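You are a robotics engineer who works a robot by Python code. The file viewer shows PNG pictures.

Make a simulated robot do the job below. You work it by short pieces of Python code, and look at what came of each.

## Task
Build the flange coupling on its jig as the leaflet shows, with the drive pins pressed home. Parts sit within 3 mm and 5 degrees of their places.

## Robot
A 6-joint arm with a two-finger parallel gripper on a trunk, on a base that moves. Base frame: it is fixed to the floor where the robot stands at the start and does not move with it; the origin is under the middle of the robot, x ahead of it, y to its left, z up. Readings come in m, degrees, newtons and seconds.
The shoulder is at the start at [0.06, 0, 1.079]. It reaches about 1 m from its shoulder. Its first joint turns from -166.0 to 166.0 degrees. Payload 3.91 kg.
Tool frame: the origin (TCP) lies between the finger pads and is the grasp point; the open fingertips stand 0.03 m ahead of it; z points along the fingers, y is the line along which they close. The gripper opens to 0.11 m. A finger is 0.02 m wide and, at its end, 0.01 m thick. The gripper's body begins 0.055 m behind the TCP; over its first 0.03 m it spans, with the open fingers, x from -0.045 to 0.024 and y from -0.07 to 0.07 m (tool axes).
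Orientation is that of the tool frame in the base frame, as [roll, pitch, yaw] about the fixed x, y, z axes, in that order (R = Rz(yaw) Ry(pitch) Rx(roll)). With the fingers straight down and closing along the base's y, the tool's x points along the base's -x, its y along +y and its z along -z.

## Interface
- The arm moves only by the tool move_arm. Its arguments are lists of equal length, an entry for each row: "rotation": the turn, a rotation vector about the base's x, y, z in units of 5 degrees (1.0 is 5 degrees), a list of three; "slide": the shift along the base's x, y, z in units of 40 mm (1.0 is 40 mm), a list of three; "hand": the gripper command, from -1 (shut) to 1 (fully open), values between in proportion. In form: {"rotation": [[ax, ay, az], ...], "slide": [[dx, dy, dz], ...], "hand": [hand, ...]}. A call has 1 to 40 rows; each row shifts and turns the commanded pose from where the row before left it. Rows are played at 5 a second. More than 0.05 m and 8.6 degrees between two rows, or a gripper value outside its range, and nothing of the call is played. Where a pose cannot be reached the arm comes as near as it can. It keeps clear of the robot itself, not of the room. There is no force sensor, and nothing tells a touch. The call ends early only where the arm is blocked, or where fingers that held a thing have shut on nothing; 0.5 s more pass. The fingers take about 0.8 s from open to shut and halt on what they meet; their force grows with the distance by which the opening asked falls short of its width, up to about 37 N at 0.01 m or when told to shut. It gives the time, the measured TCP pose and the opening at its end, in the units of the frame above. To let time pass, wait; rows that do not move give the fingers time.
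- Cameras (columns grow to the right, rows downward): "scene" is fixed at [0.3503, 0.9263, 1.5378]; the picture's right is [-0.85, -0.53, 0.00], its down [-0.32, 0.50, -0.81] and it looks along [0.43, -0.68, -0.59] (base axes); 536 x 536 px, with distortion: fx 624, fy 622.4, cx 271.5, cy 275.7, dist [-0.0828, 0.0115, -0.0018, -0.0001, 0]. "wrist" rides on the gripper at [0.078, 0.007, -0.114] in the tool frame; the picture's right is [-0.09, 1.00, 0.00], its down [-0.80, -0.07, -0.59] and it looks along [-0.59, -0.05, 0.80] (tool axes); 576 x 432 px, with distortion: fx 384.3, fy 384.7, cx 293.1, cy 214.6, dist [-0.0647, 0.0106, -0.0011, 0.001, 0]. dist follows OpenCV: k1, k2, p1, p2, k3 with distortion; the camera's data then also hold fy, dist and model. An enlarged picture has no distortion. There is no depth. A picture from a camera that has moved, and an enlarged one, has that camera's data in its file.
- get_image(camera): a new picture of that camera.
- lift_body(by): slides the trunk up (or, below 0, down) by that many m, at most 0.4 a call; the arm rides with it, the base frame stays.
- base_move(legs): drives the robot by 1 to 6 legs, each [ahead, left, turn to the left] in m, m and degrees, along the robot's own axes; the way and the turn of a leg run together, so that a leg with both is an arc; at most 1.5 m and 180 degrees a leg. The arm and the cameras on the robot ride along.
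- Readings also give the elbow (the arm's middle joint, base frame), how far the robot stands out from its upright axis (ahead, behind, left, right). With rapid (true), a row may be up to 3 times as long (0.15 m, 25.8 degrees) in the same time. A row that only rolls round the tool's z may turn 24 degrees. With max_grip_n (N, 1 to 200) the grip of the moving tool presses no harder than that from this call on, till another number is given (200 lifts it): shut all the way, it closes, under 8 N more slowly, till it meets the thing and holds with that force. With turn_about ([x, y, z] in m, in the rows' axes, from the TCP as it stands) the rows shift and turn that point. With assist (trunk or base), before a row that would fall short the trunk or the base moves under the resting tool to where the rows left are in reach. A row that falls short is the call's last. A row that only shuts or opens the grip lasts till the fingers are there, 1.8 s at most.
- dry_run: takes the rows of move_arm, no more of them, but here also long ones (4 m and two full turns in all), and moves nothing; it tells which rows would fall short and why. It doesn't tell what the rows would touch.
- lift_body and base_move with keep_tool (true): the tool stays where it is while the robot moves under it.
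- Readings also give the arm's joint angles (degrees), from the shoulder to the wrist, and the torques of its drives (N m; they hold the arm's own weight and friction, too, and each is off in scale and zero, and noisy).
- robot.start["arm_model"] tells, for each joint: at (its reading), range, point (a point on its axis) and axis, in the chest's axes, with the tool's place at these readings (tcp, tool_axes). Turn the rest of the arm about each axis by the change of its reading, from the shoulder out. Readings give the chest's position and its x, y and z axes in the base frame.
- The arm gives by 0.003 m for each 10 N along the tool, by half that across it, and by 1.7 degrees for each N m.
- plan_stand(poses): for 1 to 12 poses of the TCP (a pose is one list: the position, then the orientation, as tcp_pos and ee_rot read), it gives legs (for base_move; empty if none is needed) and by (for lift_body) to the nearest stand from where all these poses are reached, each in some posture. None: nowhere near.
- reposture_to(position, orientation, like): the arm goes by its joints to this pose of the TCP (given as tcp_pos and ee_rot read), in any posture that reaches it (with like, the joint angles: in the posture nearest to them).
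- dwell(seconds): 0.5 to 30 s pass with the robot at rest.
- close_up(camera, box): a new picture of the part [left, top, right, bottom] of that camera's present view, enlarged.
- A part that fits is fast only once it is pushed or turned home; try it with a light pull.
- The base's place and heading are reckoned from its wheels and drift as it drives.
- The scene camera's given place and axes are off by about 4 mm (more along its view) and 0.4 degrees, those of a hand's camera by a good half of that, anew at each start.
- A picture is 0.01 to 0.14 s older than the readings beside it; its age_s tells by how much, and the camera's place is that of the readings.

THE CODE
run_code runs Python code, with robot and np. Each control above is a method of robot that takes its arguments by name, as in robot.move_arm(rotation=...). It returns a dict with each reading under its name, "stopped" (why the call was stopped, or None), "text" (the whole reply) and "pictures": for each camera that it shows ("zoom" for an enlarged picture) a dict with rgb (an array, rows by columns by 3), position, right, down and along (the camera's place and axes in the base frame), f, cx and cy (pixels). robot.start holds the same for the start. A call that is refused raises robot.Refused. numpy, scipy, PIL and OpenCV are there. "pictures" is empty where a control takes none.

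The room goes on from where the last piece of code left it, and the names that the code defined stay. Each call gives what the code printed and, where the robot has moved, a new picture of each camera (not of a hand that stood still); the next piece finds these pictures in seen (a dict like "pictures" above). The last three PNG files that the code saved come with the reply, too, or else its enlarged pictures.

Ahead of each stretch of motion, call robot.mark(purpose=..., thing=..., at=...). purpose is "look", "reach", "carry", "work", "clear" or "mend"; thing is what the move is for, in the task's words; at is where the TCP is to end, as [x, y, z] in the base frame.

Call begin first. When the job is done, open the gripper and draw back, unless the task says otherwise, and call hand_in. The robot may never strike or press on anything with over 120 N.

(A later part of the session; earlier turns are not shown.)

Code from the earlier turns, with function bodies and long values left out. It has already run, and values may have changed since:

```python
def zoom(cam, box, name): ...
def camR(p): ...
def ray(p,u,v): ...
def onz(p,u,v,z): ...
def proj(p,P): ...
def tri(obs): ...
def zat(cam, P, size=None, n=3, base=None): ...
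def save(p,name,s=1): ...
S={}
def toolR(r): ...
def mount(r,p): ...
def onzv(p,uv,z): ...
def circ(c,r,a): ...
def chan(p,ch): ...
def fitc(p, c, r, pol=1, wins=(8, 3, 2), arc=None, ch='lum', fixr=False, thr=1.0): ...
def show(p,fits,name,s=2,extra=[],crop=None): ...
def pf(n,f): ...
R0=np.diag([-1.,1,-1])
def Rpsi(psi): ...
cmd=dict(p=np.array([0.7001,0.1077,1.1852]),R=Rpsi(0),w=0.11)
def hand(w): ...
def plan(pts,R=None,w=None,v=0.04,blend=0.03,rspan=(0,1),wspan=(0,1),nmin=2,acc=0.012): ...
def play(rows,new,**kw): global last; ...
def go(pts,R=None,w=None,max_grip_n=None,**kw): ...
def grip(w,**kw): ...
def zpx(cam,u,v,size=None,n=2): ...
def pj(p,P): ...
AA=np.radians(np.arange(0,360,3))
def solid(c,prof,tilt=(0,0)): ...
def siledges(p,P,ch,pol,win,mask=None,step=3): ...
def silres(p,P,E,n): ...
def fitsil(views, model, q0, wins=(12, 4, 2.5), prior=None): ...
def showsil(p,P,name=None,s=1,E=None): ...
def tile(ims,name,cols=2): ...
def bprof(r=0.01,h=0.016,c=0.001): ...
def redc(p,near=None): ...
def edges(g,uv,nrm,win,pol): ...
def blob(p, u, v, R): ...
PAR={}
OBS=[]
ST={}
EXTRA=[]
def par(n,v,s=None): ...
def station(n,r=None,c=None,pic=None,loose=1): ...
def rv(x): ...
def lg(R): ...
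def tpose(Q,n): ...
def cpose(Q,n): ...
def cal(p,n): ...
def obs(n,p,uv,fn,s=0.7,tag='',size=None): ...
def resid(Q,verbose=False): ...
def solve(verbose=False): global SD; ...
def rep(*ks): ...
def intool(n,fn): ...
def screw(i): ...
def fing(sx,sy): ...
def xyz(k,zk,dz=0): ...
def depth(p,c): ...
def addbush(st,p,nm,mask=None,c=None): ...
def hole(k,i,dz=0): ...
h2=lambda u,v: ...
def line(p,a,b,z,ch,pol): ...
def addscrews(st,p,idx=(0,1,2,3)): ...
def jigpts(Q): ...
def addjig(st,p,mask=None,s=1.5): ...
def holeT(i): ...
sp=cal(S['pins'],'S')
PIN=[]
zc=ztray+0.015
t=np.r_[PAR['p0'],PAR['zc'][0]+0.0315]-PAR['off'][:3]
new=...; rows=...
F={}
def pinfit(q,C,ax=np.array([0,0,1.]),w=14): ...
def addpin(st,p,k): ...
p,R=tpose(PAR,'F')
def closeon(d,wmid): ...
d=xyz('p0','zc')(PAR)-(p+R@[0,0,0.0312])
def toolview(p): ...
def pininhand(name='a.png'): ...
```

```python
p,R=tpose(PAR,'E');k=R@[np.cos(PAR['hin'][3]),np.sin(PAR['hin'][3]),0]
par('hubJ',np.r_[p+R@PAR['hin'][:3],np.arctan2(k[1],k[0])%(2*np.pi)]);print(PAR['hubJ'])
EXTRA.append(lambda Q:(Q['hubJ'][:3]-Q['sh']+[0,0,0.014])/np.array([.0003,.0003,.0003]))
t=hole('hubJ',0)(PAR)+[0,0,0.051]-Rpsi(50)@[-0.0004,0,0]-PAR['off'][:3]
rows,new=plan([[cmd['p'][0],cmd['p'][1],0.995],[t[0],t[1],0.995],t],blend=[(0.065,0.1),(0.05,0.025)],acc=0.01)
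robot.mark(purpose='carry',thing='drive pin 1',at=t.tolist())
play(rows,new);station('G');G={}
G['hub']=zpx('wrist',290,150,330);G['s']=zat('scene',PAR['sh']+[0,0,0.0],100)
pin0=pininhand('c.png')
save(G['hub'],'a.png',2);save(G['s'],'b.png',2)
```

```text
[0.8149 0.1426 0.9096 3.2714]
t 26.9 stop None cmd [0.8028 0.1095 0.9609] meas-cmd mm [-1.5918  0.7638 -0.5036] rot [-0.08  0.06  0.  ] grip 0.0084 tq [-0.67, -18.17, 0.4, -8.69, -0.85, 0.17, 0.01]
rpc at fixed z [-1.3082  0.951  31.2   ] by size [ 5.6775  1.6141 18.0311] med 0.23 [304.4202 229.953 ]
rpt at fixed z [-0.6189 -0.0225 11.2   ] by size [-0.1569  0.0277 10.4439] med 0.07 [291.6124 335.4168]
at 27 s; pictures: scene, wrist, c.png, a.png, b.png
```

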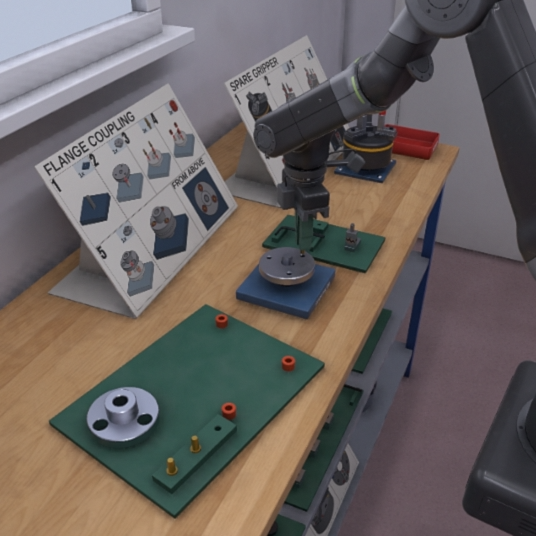

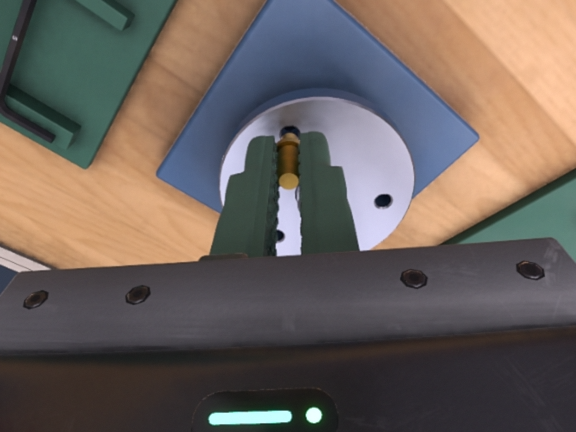

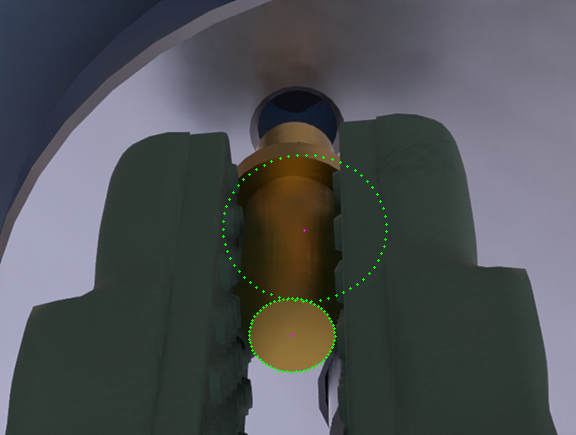

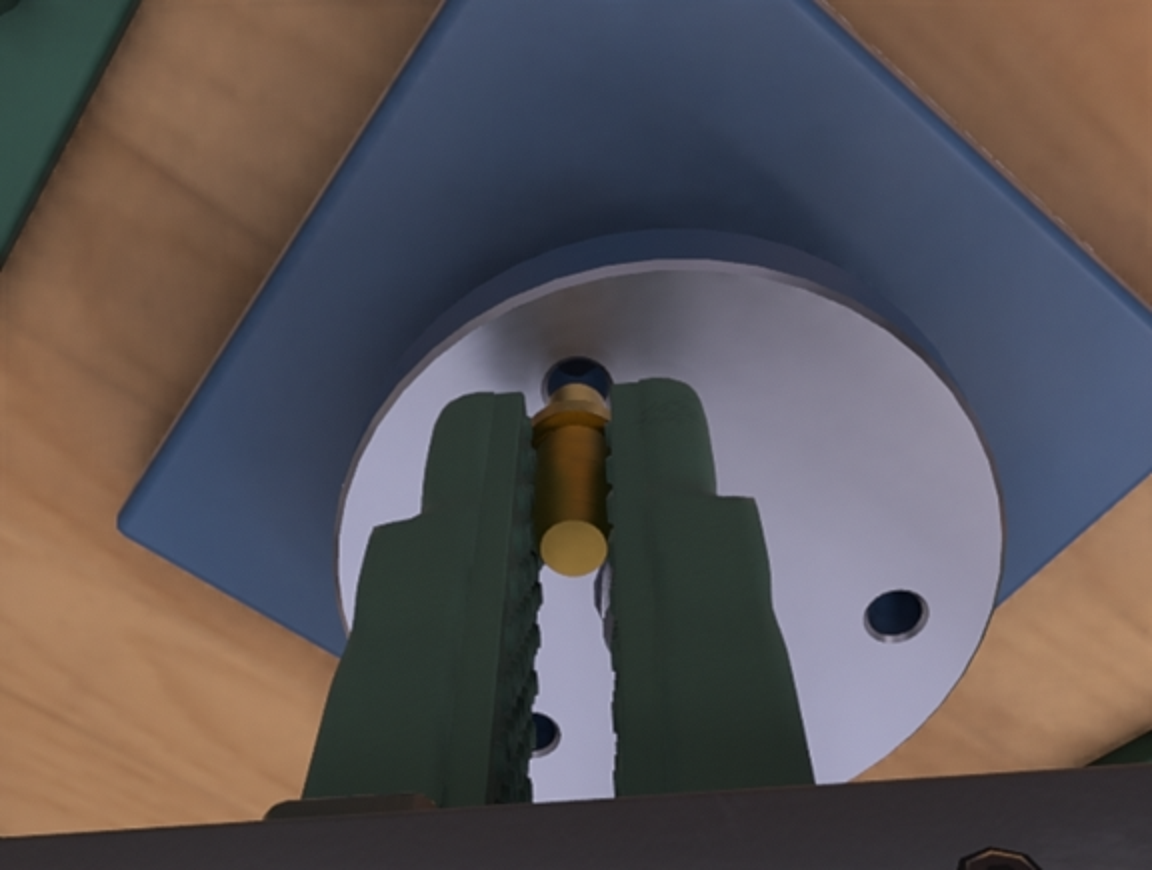

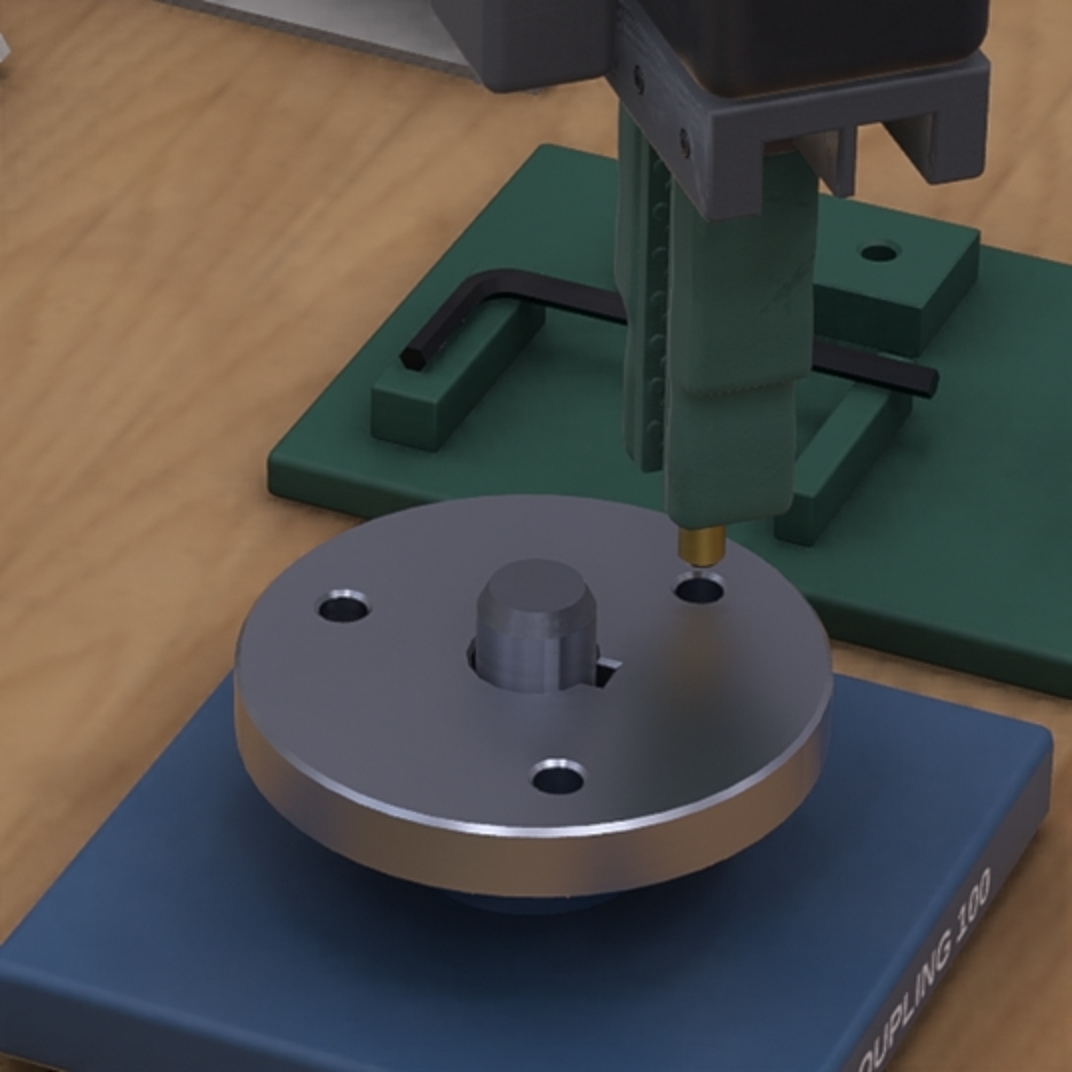

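```python
for i,uv in enumerate([(700,587),(344.5,606),(558,776.5)]): obs('S',G['s'],h2(*uv),hole('hubJ',i),.6,'holeJ')
obs('G',G['hub'],h2(896,616),hole('hubJ',2),.6,'holeJ')
G['jl']=zpx('wrist',200,110,260);G['jr']=zpx('wrist',400,110,260);addjig('G',G['jl']);addjig('G',G['jr'])
G['pin']=zpx('wrist',288,155,130);q=cal(G['pin'],'G');f=fitc(q,hole('hubJ',0)(PAR),0.005,pol=-1,arc=(-95,95),wins=(4,2),fixr=True);pf('h',f);obs('G',G['pin'],f['uv'],hole('hubJ',0),1,'holeJ')
solve(1);rep('stG','hubJ','sh')
p,R=tpose(PAR,'G');pinT=np.array([-0.00045,0,0.0312]);d=hole('hubJ',0)(PAR)-(p+R@(pinT+[0,0,0.003]));print('to seat',d*1e3)
PP=[(0.0036,0.02),(0.007,0),(0.007,-0.003),(0.004,-0.014),(0.003,-0.015)]
P=np.vstack([solid(p+R@pinT,PP),circ(hole('hubJ',0)(PAR),0.005,AA)])
tile([showsil(q,P,s=2)[100:800,300:900],showsil(cal(G['s'],'S'),P,s=6)[1300:2000,1800:2400]],'a.png')
```

```text
jig edges G 56 1.6847220736586044
jig edges G 75 0.9864925981447727
h [0.8011 0.1103 0.9096] r 5.00 med 0.20 n 86 [296.994  131.4354]
S finA [-3.21 -0.03] 0
S holeJ [0.6  0.07] 0
cost 54.795604936057074 746
stG [-1.6   0.16  0.59 -1.36  2.65  0.67] +- [0.29 0.29 0.34 0.81 0.89 0.81]
hubJ [ 814.78  142.68  909.46 3273.67] +- [0.29 0.29 0.61 2.93]
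sh [814.75 142.56 923.52] +- [0.28 0.28 0.62]
to seat [  0.0398   0.3714 -17.8309]
at 27 s; pictures: a.png
```

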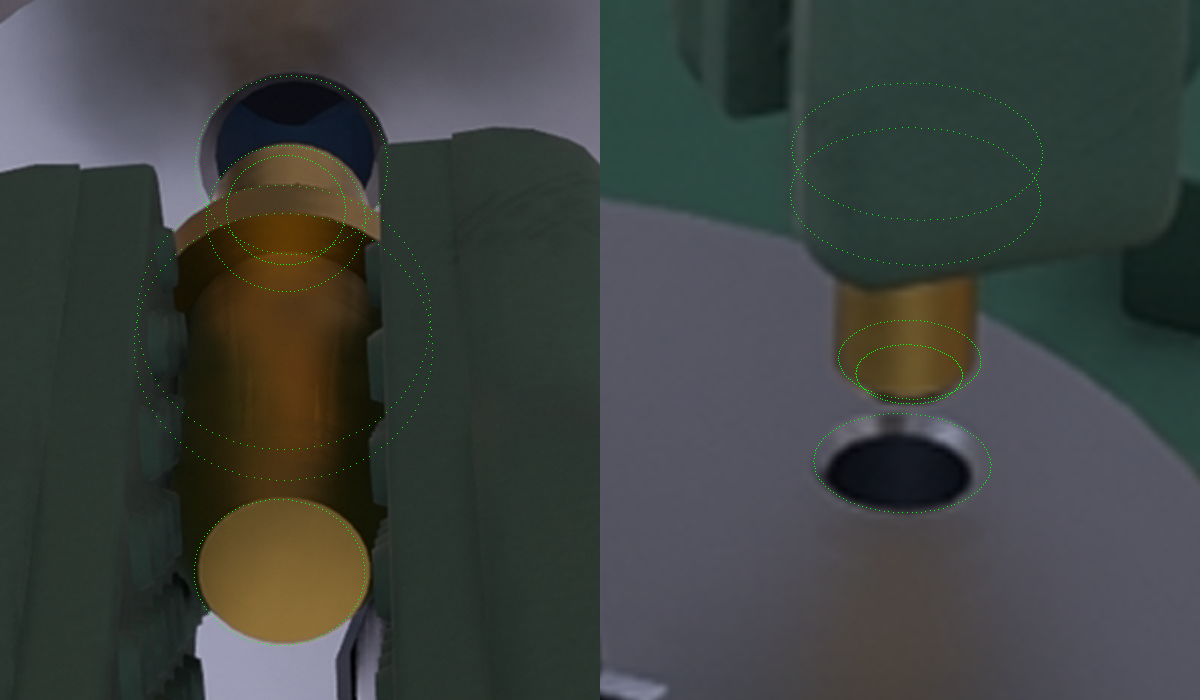

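```python
seat=cmd['p']+d
t=seat-[0,0,0.009]
robot.mark(purpose='work',thing='drive pin 1',at=t.tolist())
go([[seat[0],seat[1],cmd['p'][2]-0.003],t],v=0.005,blend=0.002)
def jigstation(n,loose=20):
    station(n,loose=loose)
    for u in (190,400):
        try: addjig(n,zpx('wrist',u,110,270))
        except Exception as e: print('nojig',e)
jigstation('H');H={}
H['hub']=zpx('wrist',290,150,330);H['s']=zat('scene',PAR['sh']+[0,0,0.0],100)
pin0=pininhand('c.png');save(H['hub'],'a.png',2);save(H['s'],'b.png',2)
```

```text
t 28.5 stop None cmd [0.8028 0.1099 0.9341] meas-cmd mm [-1.8316  1.4923  9.7273] rot [0.  0.  0.1] grip 0.0084 tq [-1.83, -9.06, 0.55, -3.05, 0.55, -0.48, 0.05]
jig edges H 55 4.058599094985103
jig edges H 40 1.3445256708506492
rpc at fixed z [ 1.802  -0.0069 31.2   ] by size [-21.6745  -2.6253  77.325 ] med 0.50 [291.0625 201.3294]
rpt at fixed z [-0.6259 -0.0336 11.2   ] by size [-0.1746  0.0153 10.4619] med 0.07 [291.3074 335.5825]
at 29 s; pictures: scene, wrist, c.png, a.png, b.png
```

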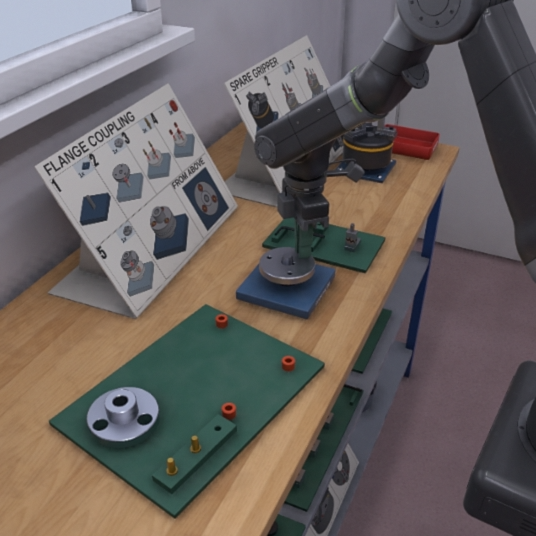

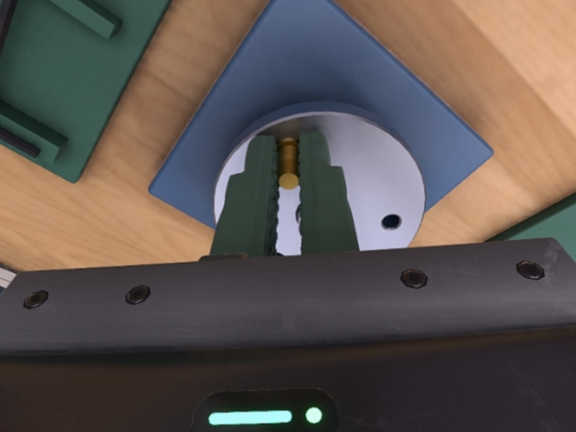

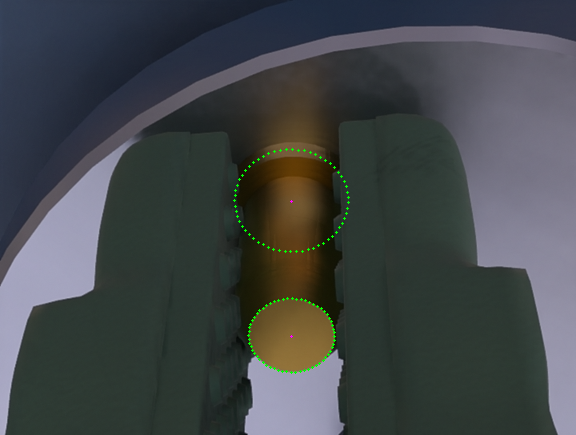

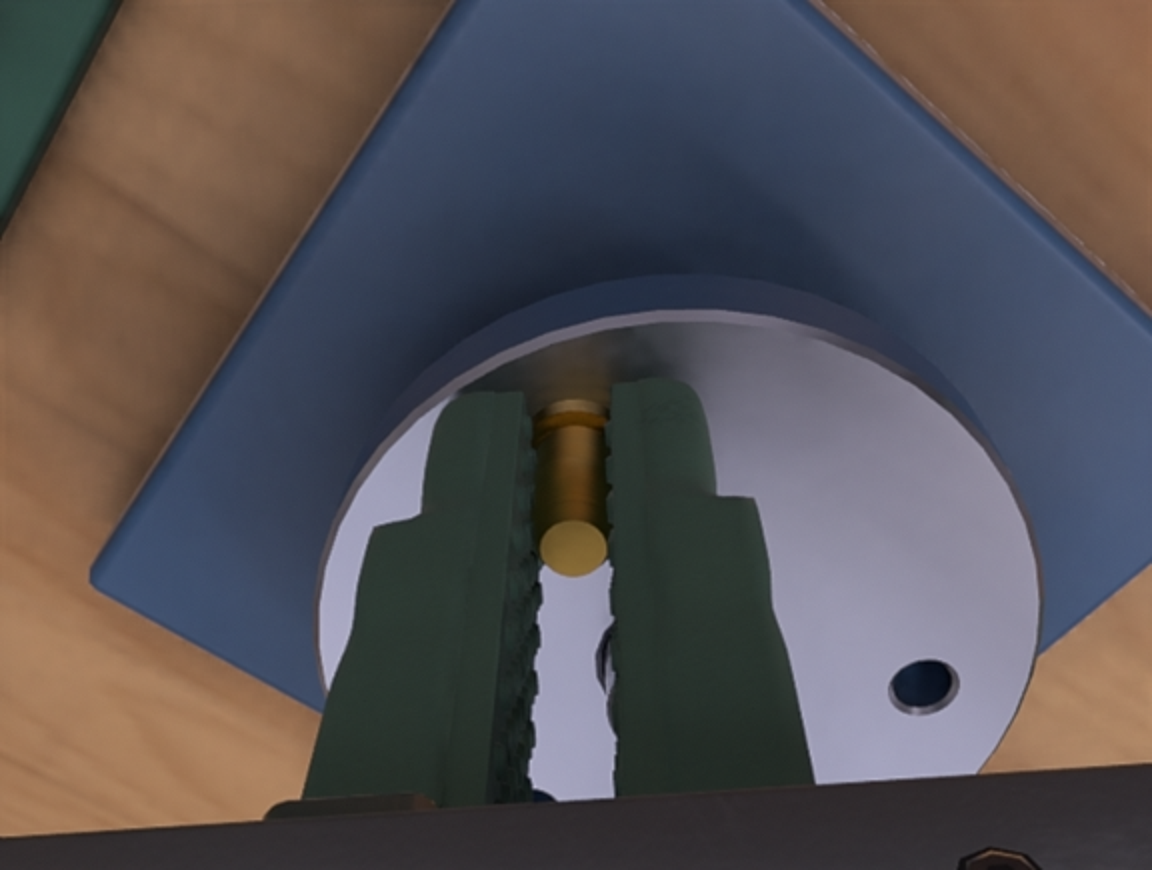

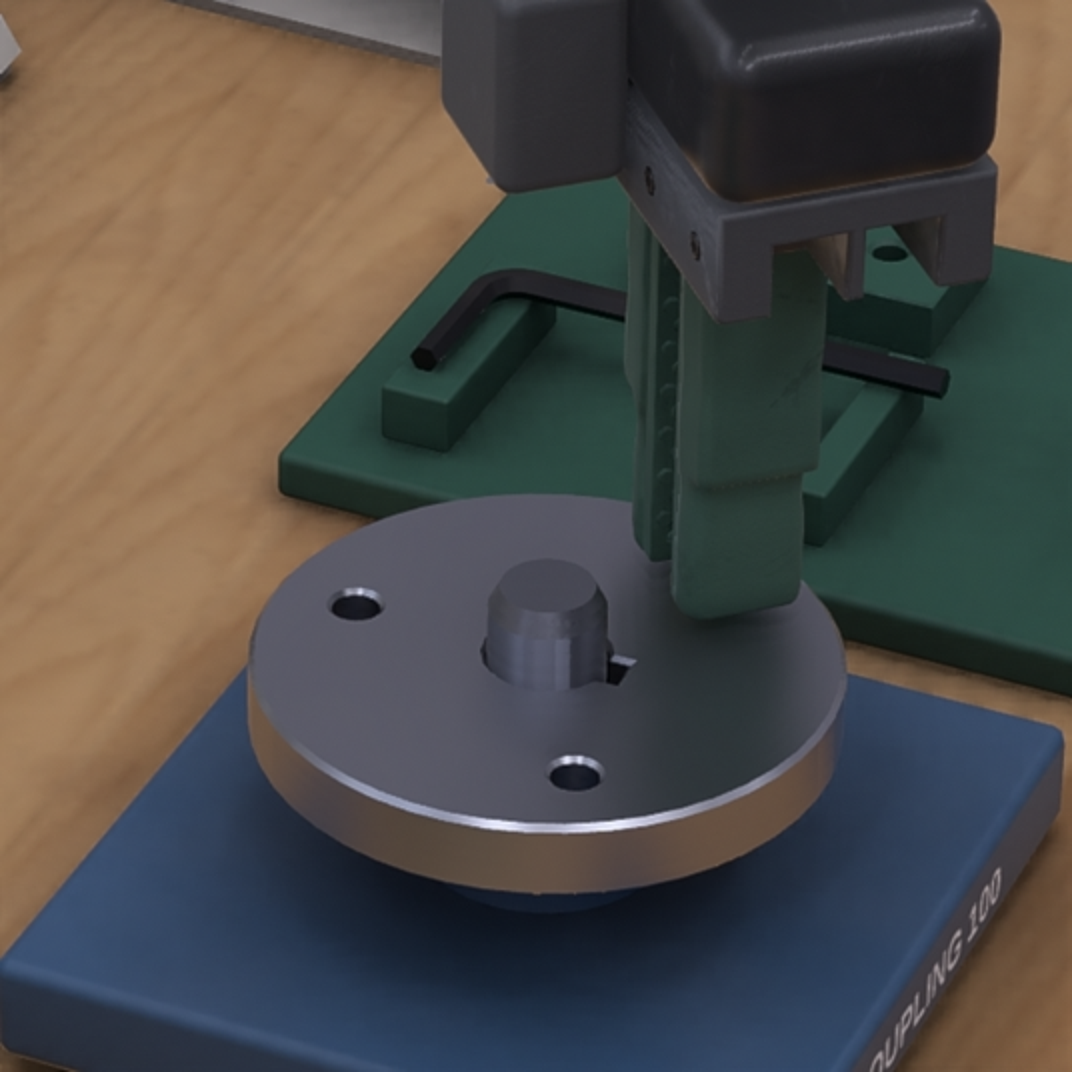

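```python
EXTRA.pop();EXTRA.pop()
par('hubH',PAR['hubJ'])
for i,uv in [(1,(357,604)),(2,(576,773))]: obs('S',H['s'],h2(*uv),hole('hubH',i),.6,'holeH')
obs('H',H['hub'],h2(923.5,687),hole('hubH',2),.6,'holeH')
PAR['stH'][:3]=ST['H']['tp']-ST['H']['p'];PAR['stH'][:2]=PAR['stG'][:2]
for u in (190,400): addjig('H',zpx('wrist',u,110,270))
solve(1);rep('stH','hubH','hubJ')
p,R=tpose(PAR,'H');print('collar bottom - hole',(p+R@(pinT+[0,0,0.003])-hole('hubJ',0)(PAR))*1e3)
q=cal(H['hub'],'H')
mod=lambda x:solid(x,[(0.049,0),(0.05,-0.001)])
x,m,ob=fitsil([(q,'R',1,lambda uv,n:uv[:,1]<370),(cal(H['s'],'S'),'lum',0,lambda uv,n:(n[:,1]<0)&(uv[:,0]<305))],mod,PAR['hubH'][:3],wins=(4,2));print(x,m,x-PAR['sh'])
showsil(q,mod(x),'a.png',2)
```

```text
jig edges H 65 3.29397751445389
jig edges H 78 1.4326213933995442
S finA [-3.34  0.03] 0
S holeH [ 1.3  -0.19] 0
cost 69.91334816264185 903
stH [-1.61 -0.59  9.35 -1.19 -0.13  1.02] +- [0.26 0.29 0.29 0.94 0.86 0.75]
hubH [ 814.29  142.16  909.81 3275.32] +- [0.33 0.33 0.62 7.47]
hubJ [ 814.74  142.89  909.54 3273.76] +- [0.27 0.28 0.61 2.93]
collar bottom - hole [ 0.1081 -0.9511 -0.3153]
[0.8145 0.1419 0.9094] 0.18979816140853245 [-0.0002 -0.0008 -0.0142]
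at 29 s; pictures: a.png
```

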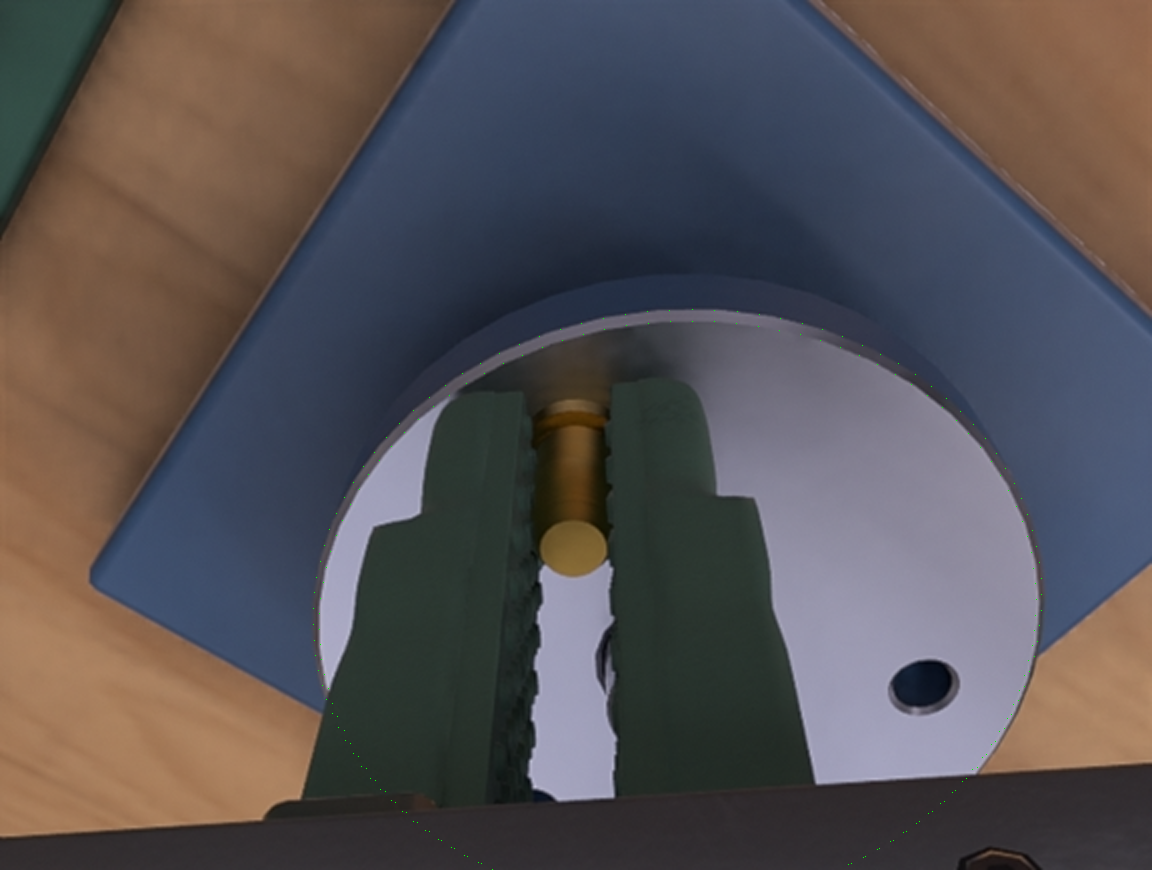

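```python
t=seat+[0,0,0.0025]
robot.mark(purpose='work',thing='drive pin 1',at=t.tolist())
go([t],v=0.006)
I={};I['hub']=zpx('wrist',290,150,330);I['s']=zat('scene',PAR['sh']+[0,0,0.0],100)
pin0=pininhand('c.png');save(I['hub'],'a.png',2);save(I['s'],'b.png',2)
```

```text
t 29.4 stop None cmd [0.8028 0.1099 0.9456] meas-cmd mm [-1.8316  0.2923 -0.5727] rot [-0.17  0.27  0.1 ] grip 0.0084 tq [0.37, -19.21, 0.33, -9.29, -0.91, 0.19, -0.15]
rpc at fixed z [ 0.9392 -0.417  31.2   ] by size [-9.8091 -1.6637 52.0714] med 0.72 [287.6885 210.0893]
rpt at fixed z [-0.6041 -0.0448 11.2   ] by size [-0.1804  0.0013 10.5067] med 0.07 [291.2493 335.5919]
at 29 s; pictures: scene, wrist, c.png, a.png, b.png
```

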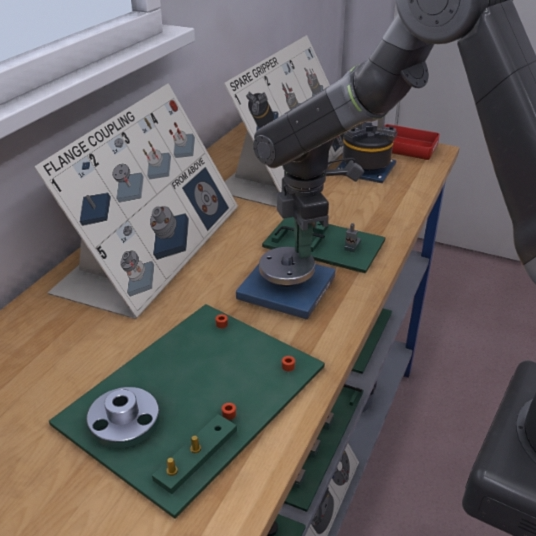

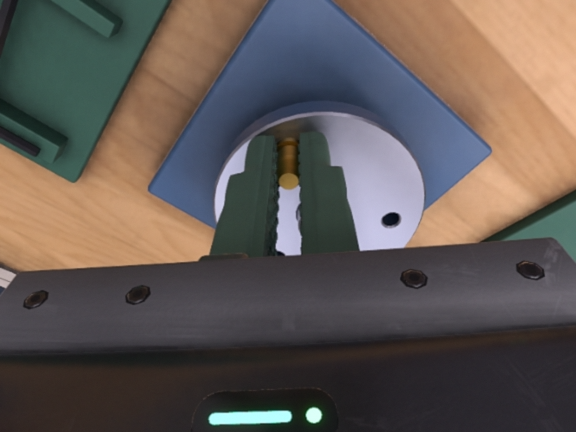

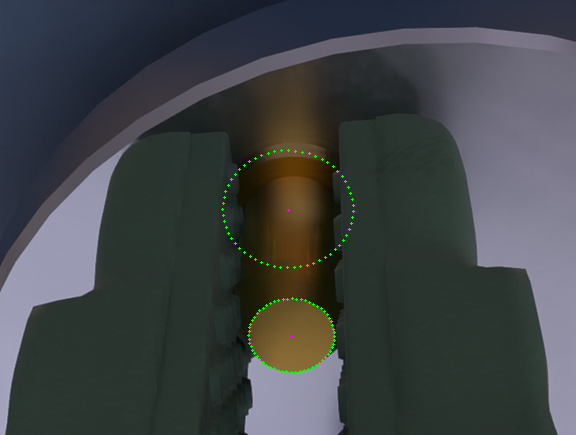

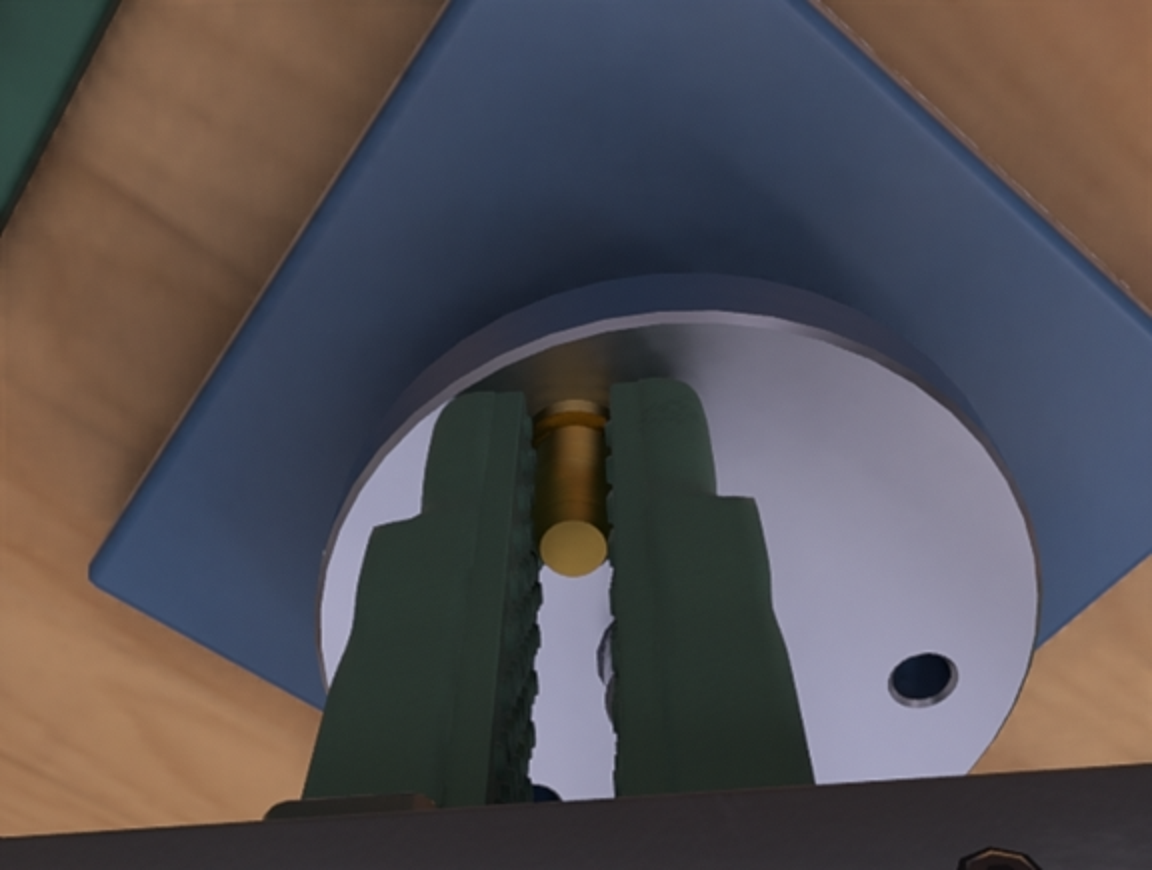

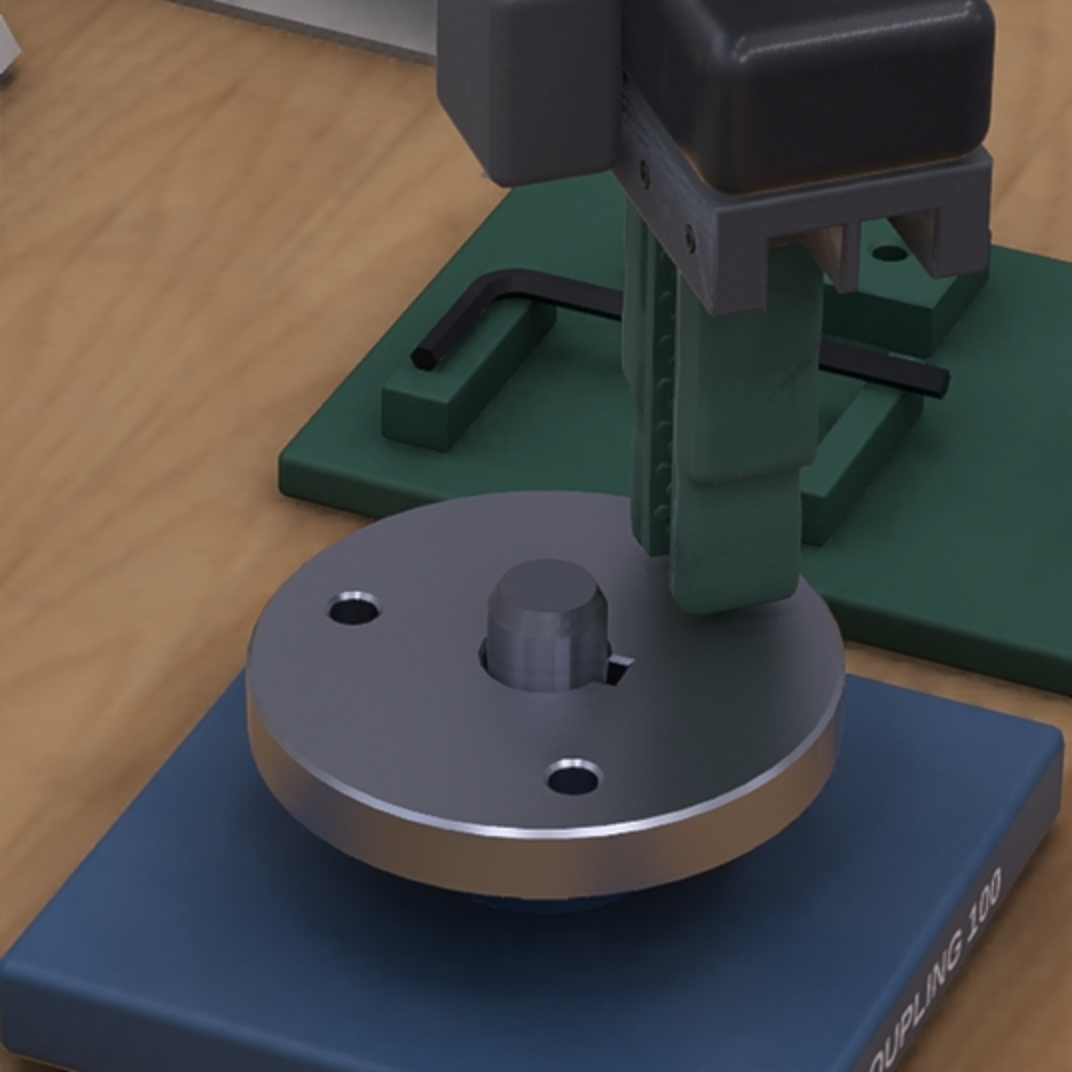

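```python
OBS[:]=[o for o in OBS if o['tag'] not in('holeH','finA')];PAR.pop('hubH')
def fetch(k,z,psi,w,thing,off,zup=0.99):
    t=np.r_[PAR[k][:2],z]-off
    rows,new=plan([[cmd['p'][0],cmd['p'][1],zup],[t[0],t[1],0.975],t],Rpsi(psi),w,blend=[(0.025,0.06),(0.08,0.045)],rspan=(0.12,0.85),wspan=(0.3,0.7))
    robot.mark(purpose='reach',thing=thing,at=t.tolist());return play(rows,new)
robot.mark(purpose='clear',thing='drive pin 1',at=cmd['p'].tolist())
grip(0.028)
I['rel']=zpx('wrist',288,155,130);save(I['rel'],'b.png')
fetch('p1',PAR['zc'][0]+0.0312,10,0.028,'drive pin 2',PAR['stF'][:3])
station('K');K={};K['pin']=zat('wrist',np.r_[PAR['p1'],0.884],130);addpin('K',K['pin'],'p1')
solve(1);rep('stK','p1')
p,R=tpose(PAR,'K');print('collar in tool',R.T@(xyz('p1','zc')(PAR)-p)*1e3);save(K['pin'],'a.png')
```

```text
t 30.3 stop None cmd [0.8028 0.1099 0.9456] meas-cmd mm [-0.8316  0.8923 -0.1727] rot [ 0.04  0.36 -0.  ] grip 0.0277 tq [0.44, -18.0, 0.35, -8.43, -0.69, 0.04, -0.12]
t 35.1 stop None cmd [0.7198 0.5366 0.9069] meas-cmd mm [-1.575   0.5158 -0.4613] rot [-0.21  0.06  0.3 ] grip 0.0277 tq [-0.48, -17.7, 0.5, -6.72, -0.63, -0.03, -0.06]
collar [0.7186 0.5371 0.8756] r 7.07 med 0.10 n 116 [265.0772 167.5357]
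top [0.7187 0.5371 0.8956] r 3.65 med 0.05 n 180 [262.1395 279.0985]
cost 68.44126543946366 915
stK [-1.31  0.57 -0.52 -4.19  1.31  5.55] +- [0.34 0.31 0.39 0.9  0.85 0.88]
p1 [718.55 536.91] +- [0.35 0.31]
collar in tool [-0.0969 -0.1369 30.5271]
at 35 s; pictures: scene, wrist, b.png, a.png
```

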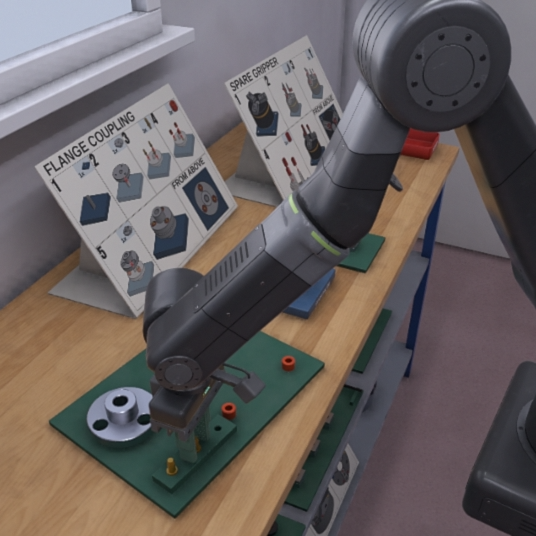

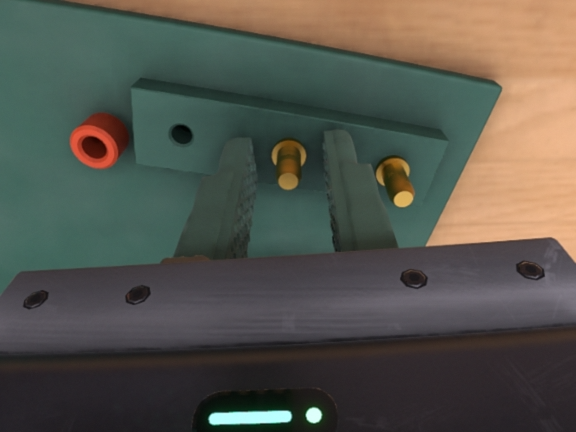

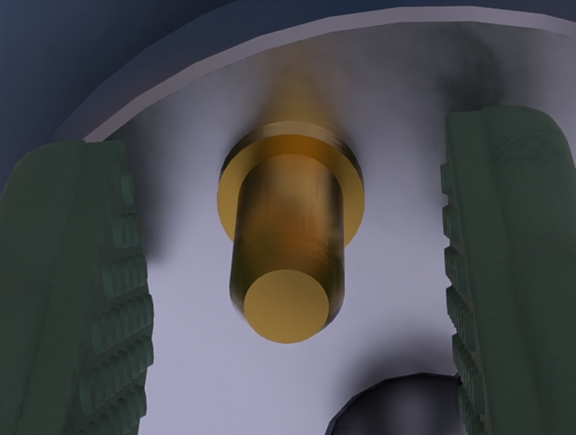

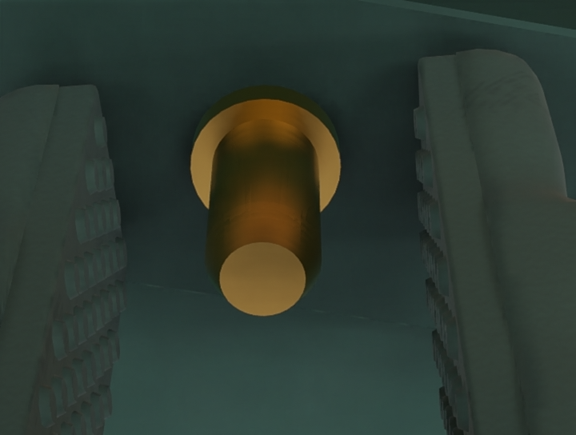

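```python
K['p2']=zat('wrist',np.r_[PAR['p2'],0.884],130);addpin('K',K['p2'],'p2');K['b0']=zat('wrist',np.r_[PAR['b0'],0.868]);addbush('K',K['b0'],'b0');solve(1)
p,R=tpose(PAR,'K');pinT=R.T@(xyz('p1','zc')(PAR)-p);print(pinT*1e3)
grip(0.0)
def pintop(z):
    p=zpx('wrist',288,155,130);q=toolview(p);ft=fitc(q,[0,0,-z+0.02],PAR['rpt'][0],ch='G',wins=(14,5,2));X=R0@ft['c'];print('pin top in tool',X*1e3,ft['r']*1e3,ft['uv']);return np.r_[X[:2],z],p
pinT,_=pintop(pinT[2])
def carry(t,thing,R=None,z=0.995):
    rows,new=plan([[cmd['p'][0],cmd['p'][1],z],[t[0],t[1],z],t],R,blend=[(0.065,0.1),(0.05,0.025)],acc=0.01,rspan=(0.12,0.85))
    robot.mark(purpose='carry',thing=thing,at=t.tolist());return play(rows,new)
t=hole('hubJ',1)(PAR)+[0,0,0.020]-cmd['R']@pinT-PAR['stG'][:3]
carry(t,'drive pin 2');station('L');L={}
L['hub']=zpx('wrist',290,130,330);L['s']=zat('scene',PAR['sh']+[0,0,0.0],100)
pinT,L['pin']=pintop(pinT[2])
save(L['hub'],'a.png',2);save(L['s'],'b.png',2);save(L['pin'],'c.png')
```

```text
collar [0.7223 0.5819 0.8758] r 7.05 med 0.09 n 116 [252.6089 169.8336]
top [0.7223 0.5819 0.8958] r 3.64 med 0.06 n 180 [299.3204 284.5674]
K b0 [722.3882 450.9013  10.2541] 0.11
cost 69.0971101524498 924
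[ 0.0741 -0.1222 30.2154]
t 35.9 stop None cmd [0.7198 0.5366 0.9069] meas-cmd mm [-1.375   0.9158 -0.3613] rot [-0.23  0.16  0.3 ] grip 0.0089 tq [-0.41, -16.6, 0.59, -6.58, -0.61, 0.06, -0.05]
pin top in tool [ 0.4764 -0.001  10.2154] 3.6240160282712854 [290.6371 330.7899]
t 40.4 stop None cmd [0.8514 0.1471 0.9593] meas-cmd mm [-2.8571  0.3194 -0.0932] rot [-0.21  0.06  0.3 ] grip 0.0089 tq [-0.38, -19.13, 0.06, -9.38, -0.99, 0.0, 0.07]
pin top in tool [ 0.4478  0.0095 10.2154] 3.6183899580886565 [290.7932 331.0697]
at 40 s; pictures: scene, wrist, a.png, b.png, c.png
```

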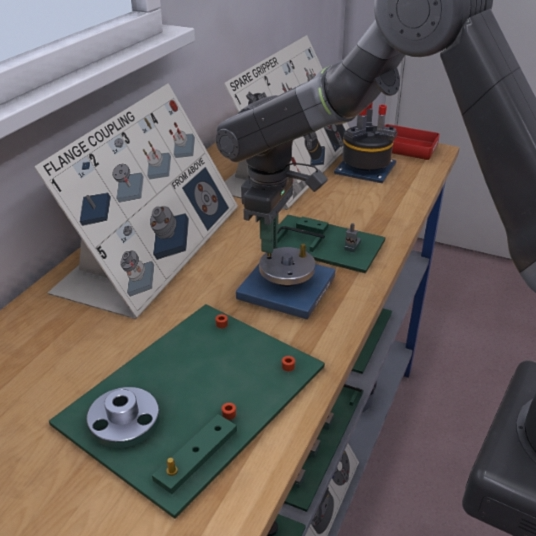

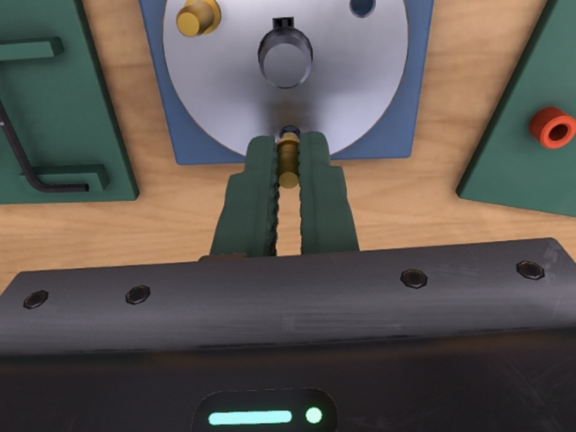

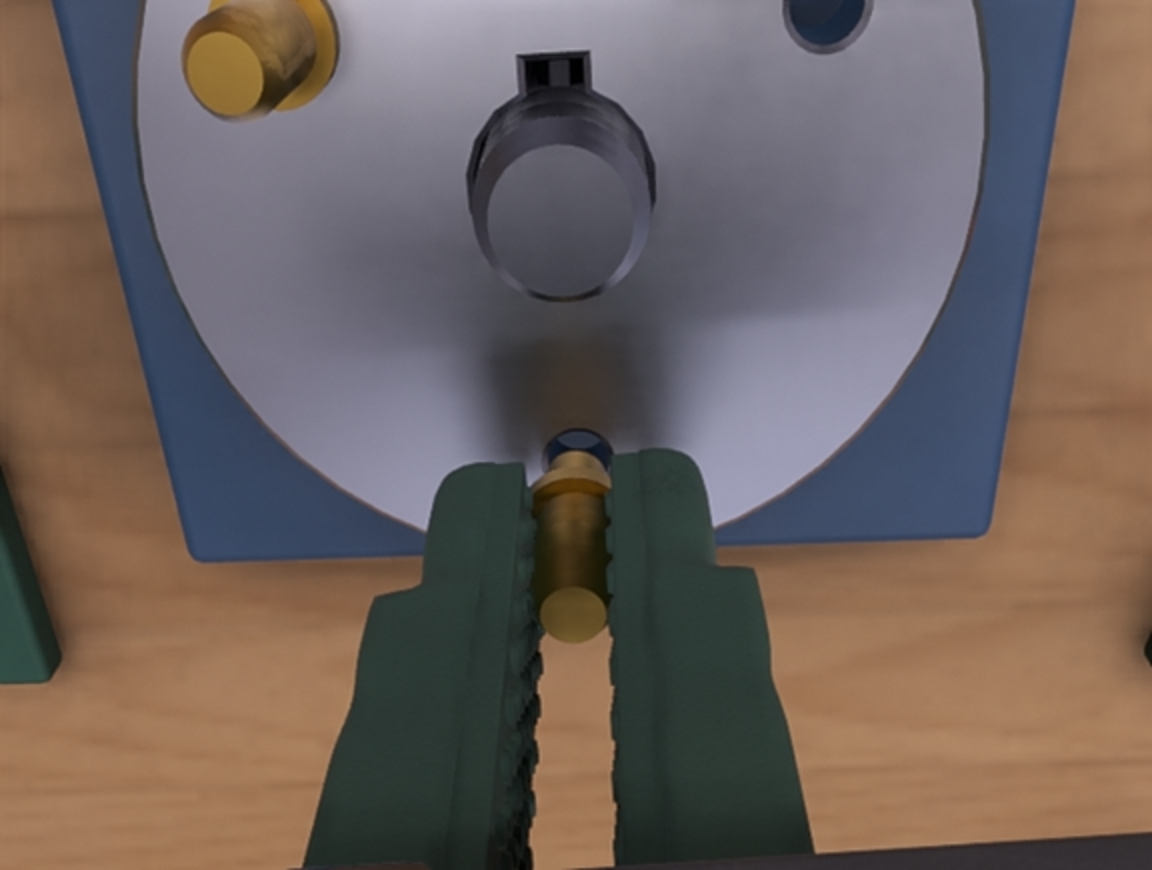

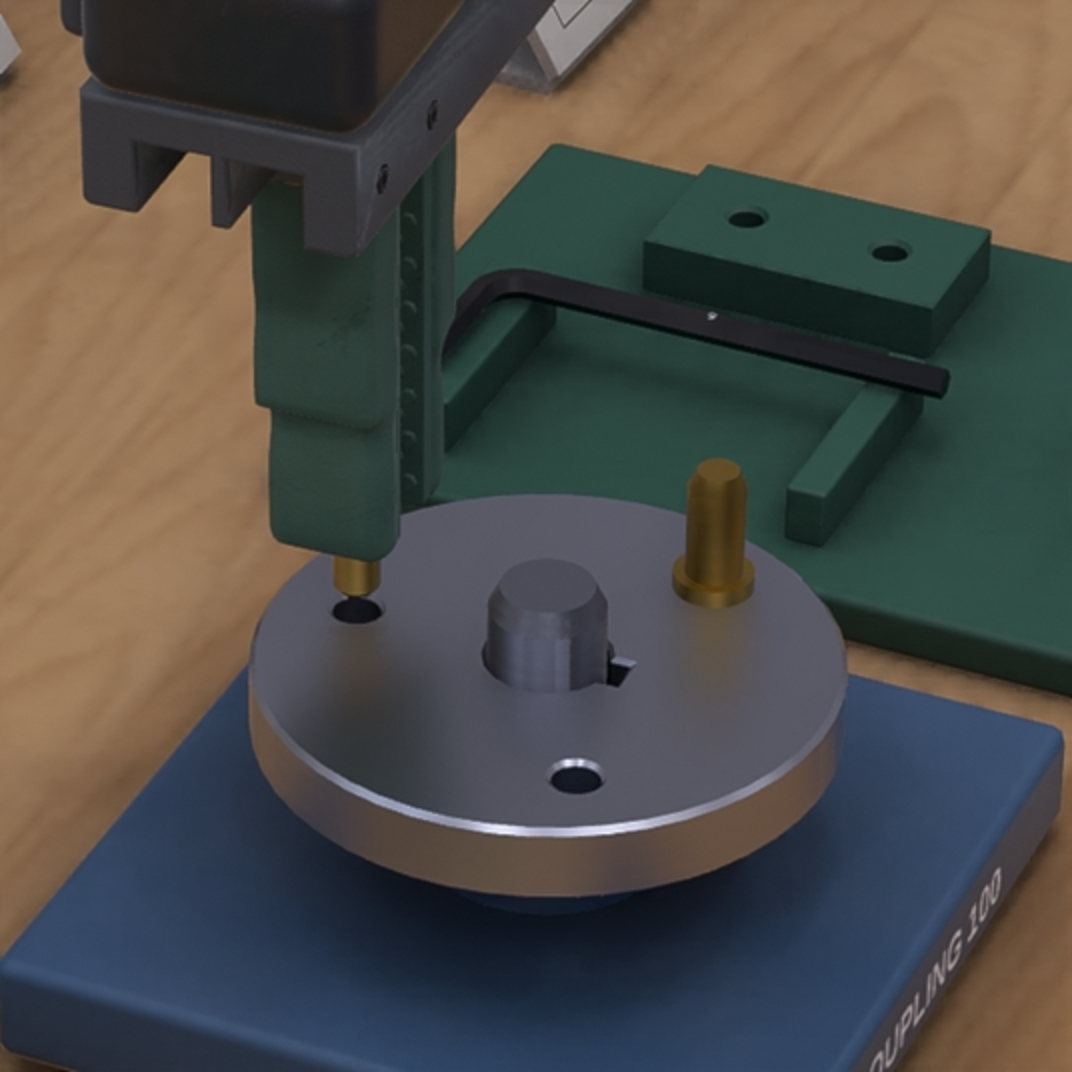

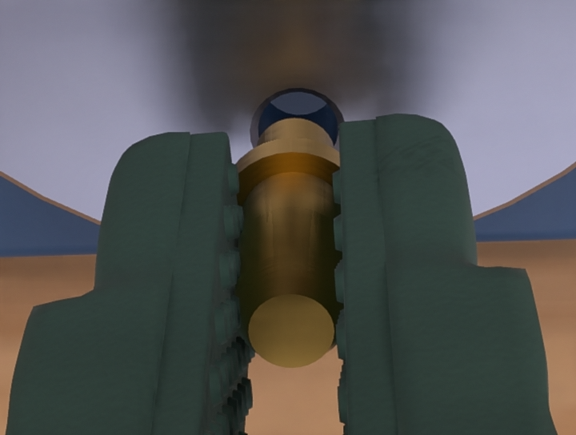

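```python
def newhub(k):
    par(k,PAR['hubJ'],[.001,.001,.001,.03]);EXTRA.append(lambda Q:(Q[k][2]-Q['hubJ'][2])/.0001)
newhub('hubL')
obs('S',L['s'],h2(577,776),hole('hubL',2),.6,'holeL');obs('S',L['s'],h2(358,605.5),hole('hubL',1),.8,'holeL');obs('S',L['s'],h2(718,470.5),hole('hubL',0,0.023),.8,'ptL')
q=cal(L['hub'],'L');f=fitc(q,PAR['sh'],0.008,pol=0,wins=(3,2));pf('sh',f);obs('L',L['hub'],f['uv'],'sh',.6)
f=fitc(q,hole('hubL',0,0.023)(PAR),0.0036,ch='yel',wins=(4,2));pf('pt',f);obs('L',L['hub'],f['uv'],hole('hubL',0,0.023),.8,'ptL')
q=cal(L['pin'],'L');f=fitc(q,onz(q,297,132,PAR['hubJ'][2]),0.005,pol=-1,arc=(-95,95),wins=(4,2),fixr=True);pf('h',f);obs('L',L['pin'],f['uv'],hole('hubL',1),1,'holeL')
addjig('L',L['hub']);L['b2']=zat('wrist',np.r_[PAR['b2'],0.868]);addbush('L',L['b2'],'b2')
solve(1);rep('stL','hubL','hubJ')
p,R=tpose(PAR,'L');d=hole('hubL',1)(PAR)-(p+R@(pinT+[0,0,0.003]));print('to seat',d*1e3)
P=np.vstack([solid(p+R@pinT,PP),circ(hole('hubL',1)(PAR),0.005,AA),solid(hole('hubL',0,0.003)(PAR),PP[:3])])
im=showsil(cal(L['s'],'S'),P,s=6)
tile([showsil(cal(L['pin'],'L'),P,s=2)[100:800,300:900],im[1300:2000,800:1400],im[1300:2000,1850:2450]],'a.png',3)
```

```text
sh [0.8149 0.143  0.9238] r 7.99 med 0.06 n 145 [279.7558 111.0838]
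pt [0.8016 0.1098 0.9328] r 3.65 med 0.07 n 146 [111.954   36.7947]
h [0.8494 0.1479 0.9098] r 5.00 med 0.16 n 85 [297.6767 133.3728]
jig edges L 100 1.062822056949723
L b2 [846.8619 299.2421  10.2015] 0.12
S holeJ [0.72 0.08] 0
L ptL [1.89 0.89] 0
L holeL [-1.13 -1.48] 0
cost 87.49513249033541 1052
stL [-2.04  0.48  0.01 -3.56  1.96  4.29] +- [0.26 0.24 0.26 0.74 0.81 0.71]
hubL [ 814.15  142.37  909.82 3290.62] +- [0.27 0.27 0.57 3.13]
hubJ [ 814.52  142.92  909.78 3274.35] +- [0.26 0.26 0.57 2.99]
to seat [ -0.0435   0.1917 -16.2636]
at 40 s; pictures: a.png
```

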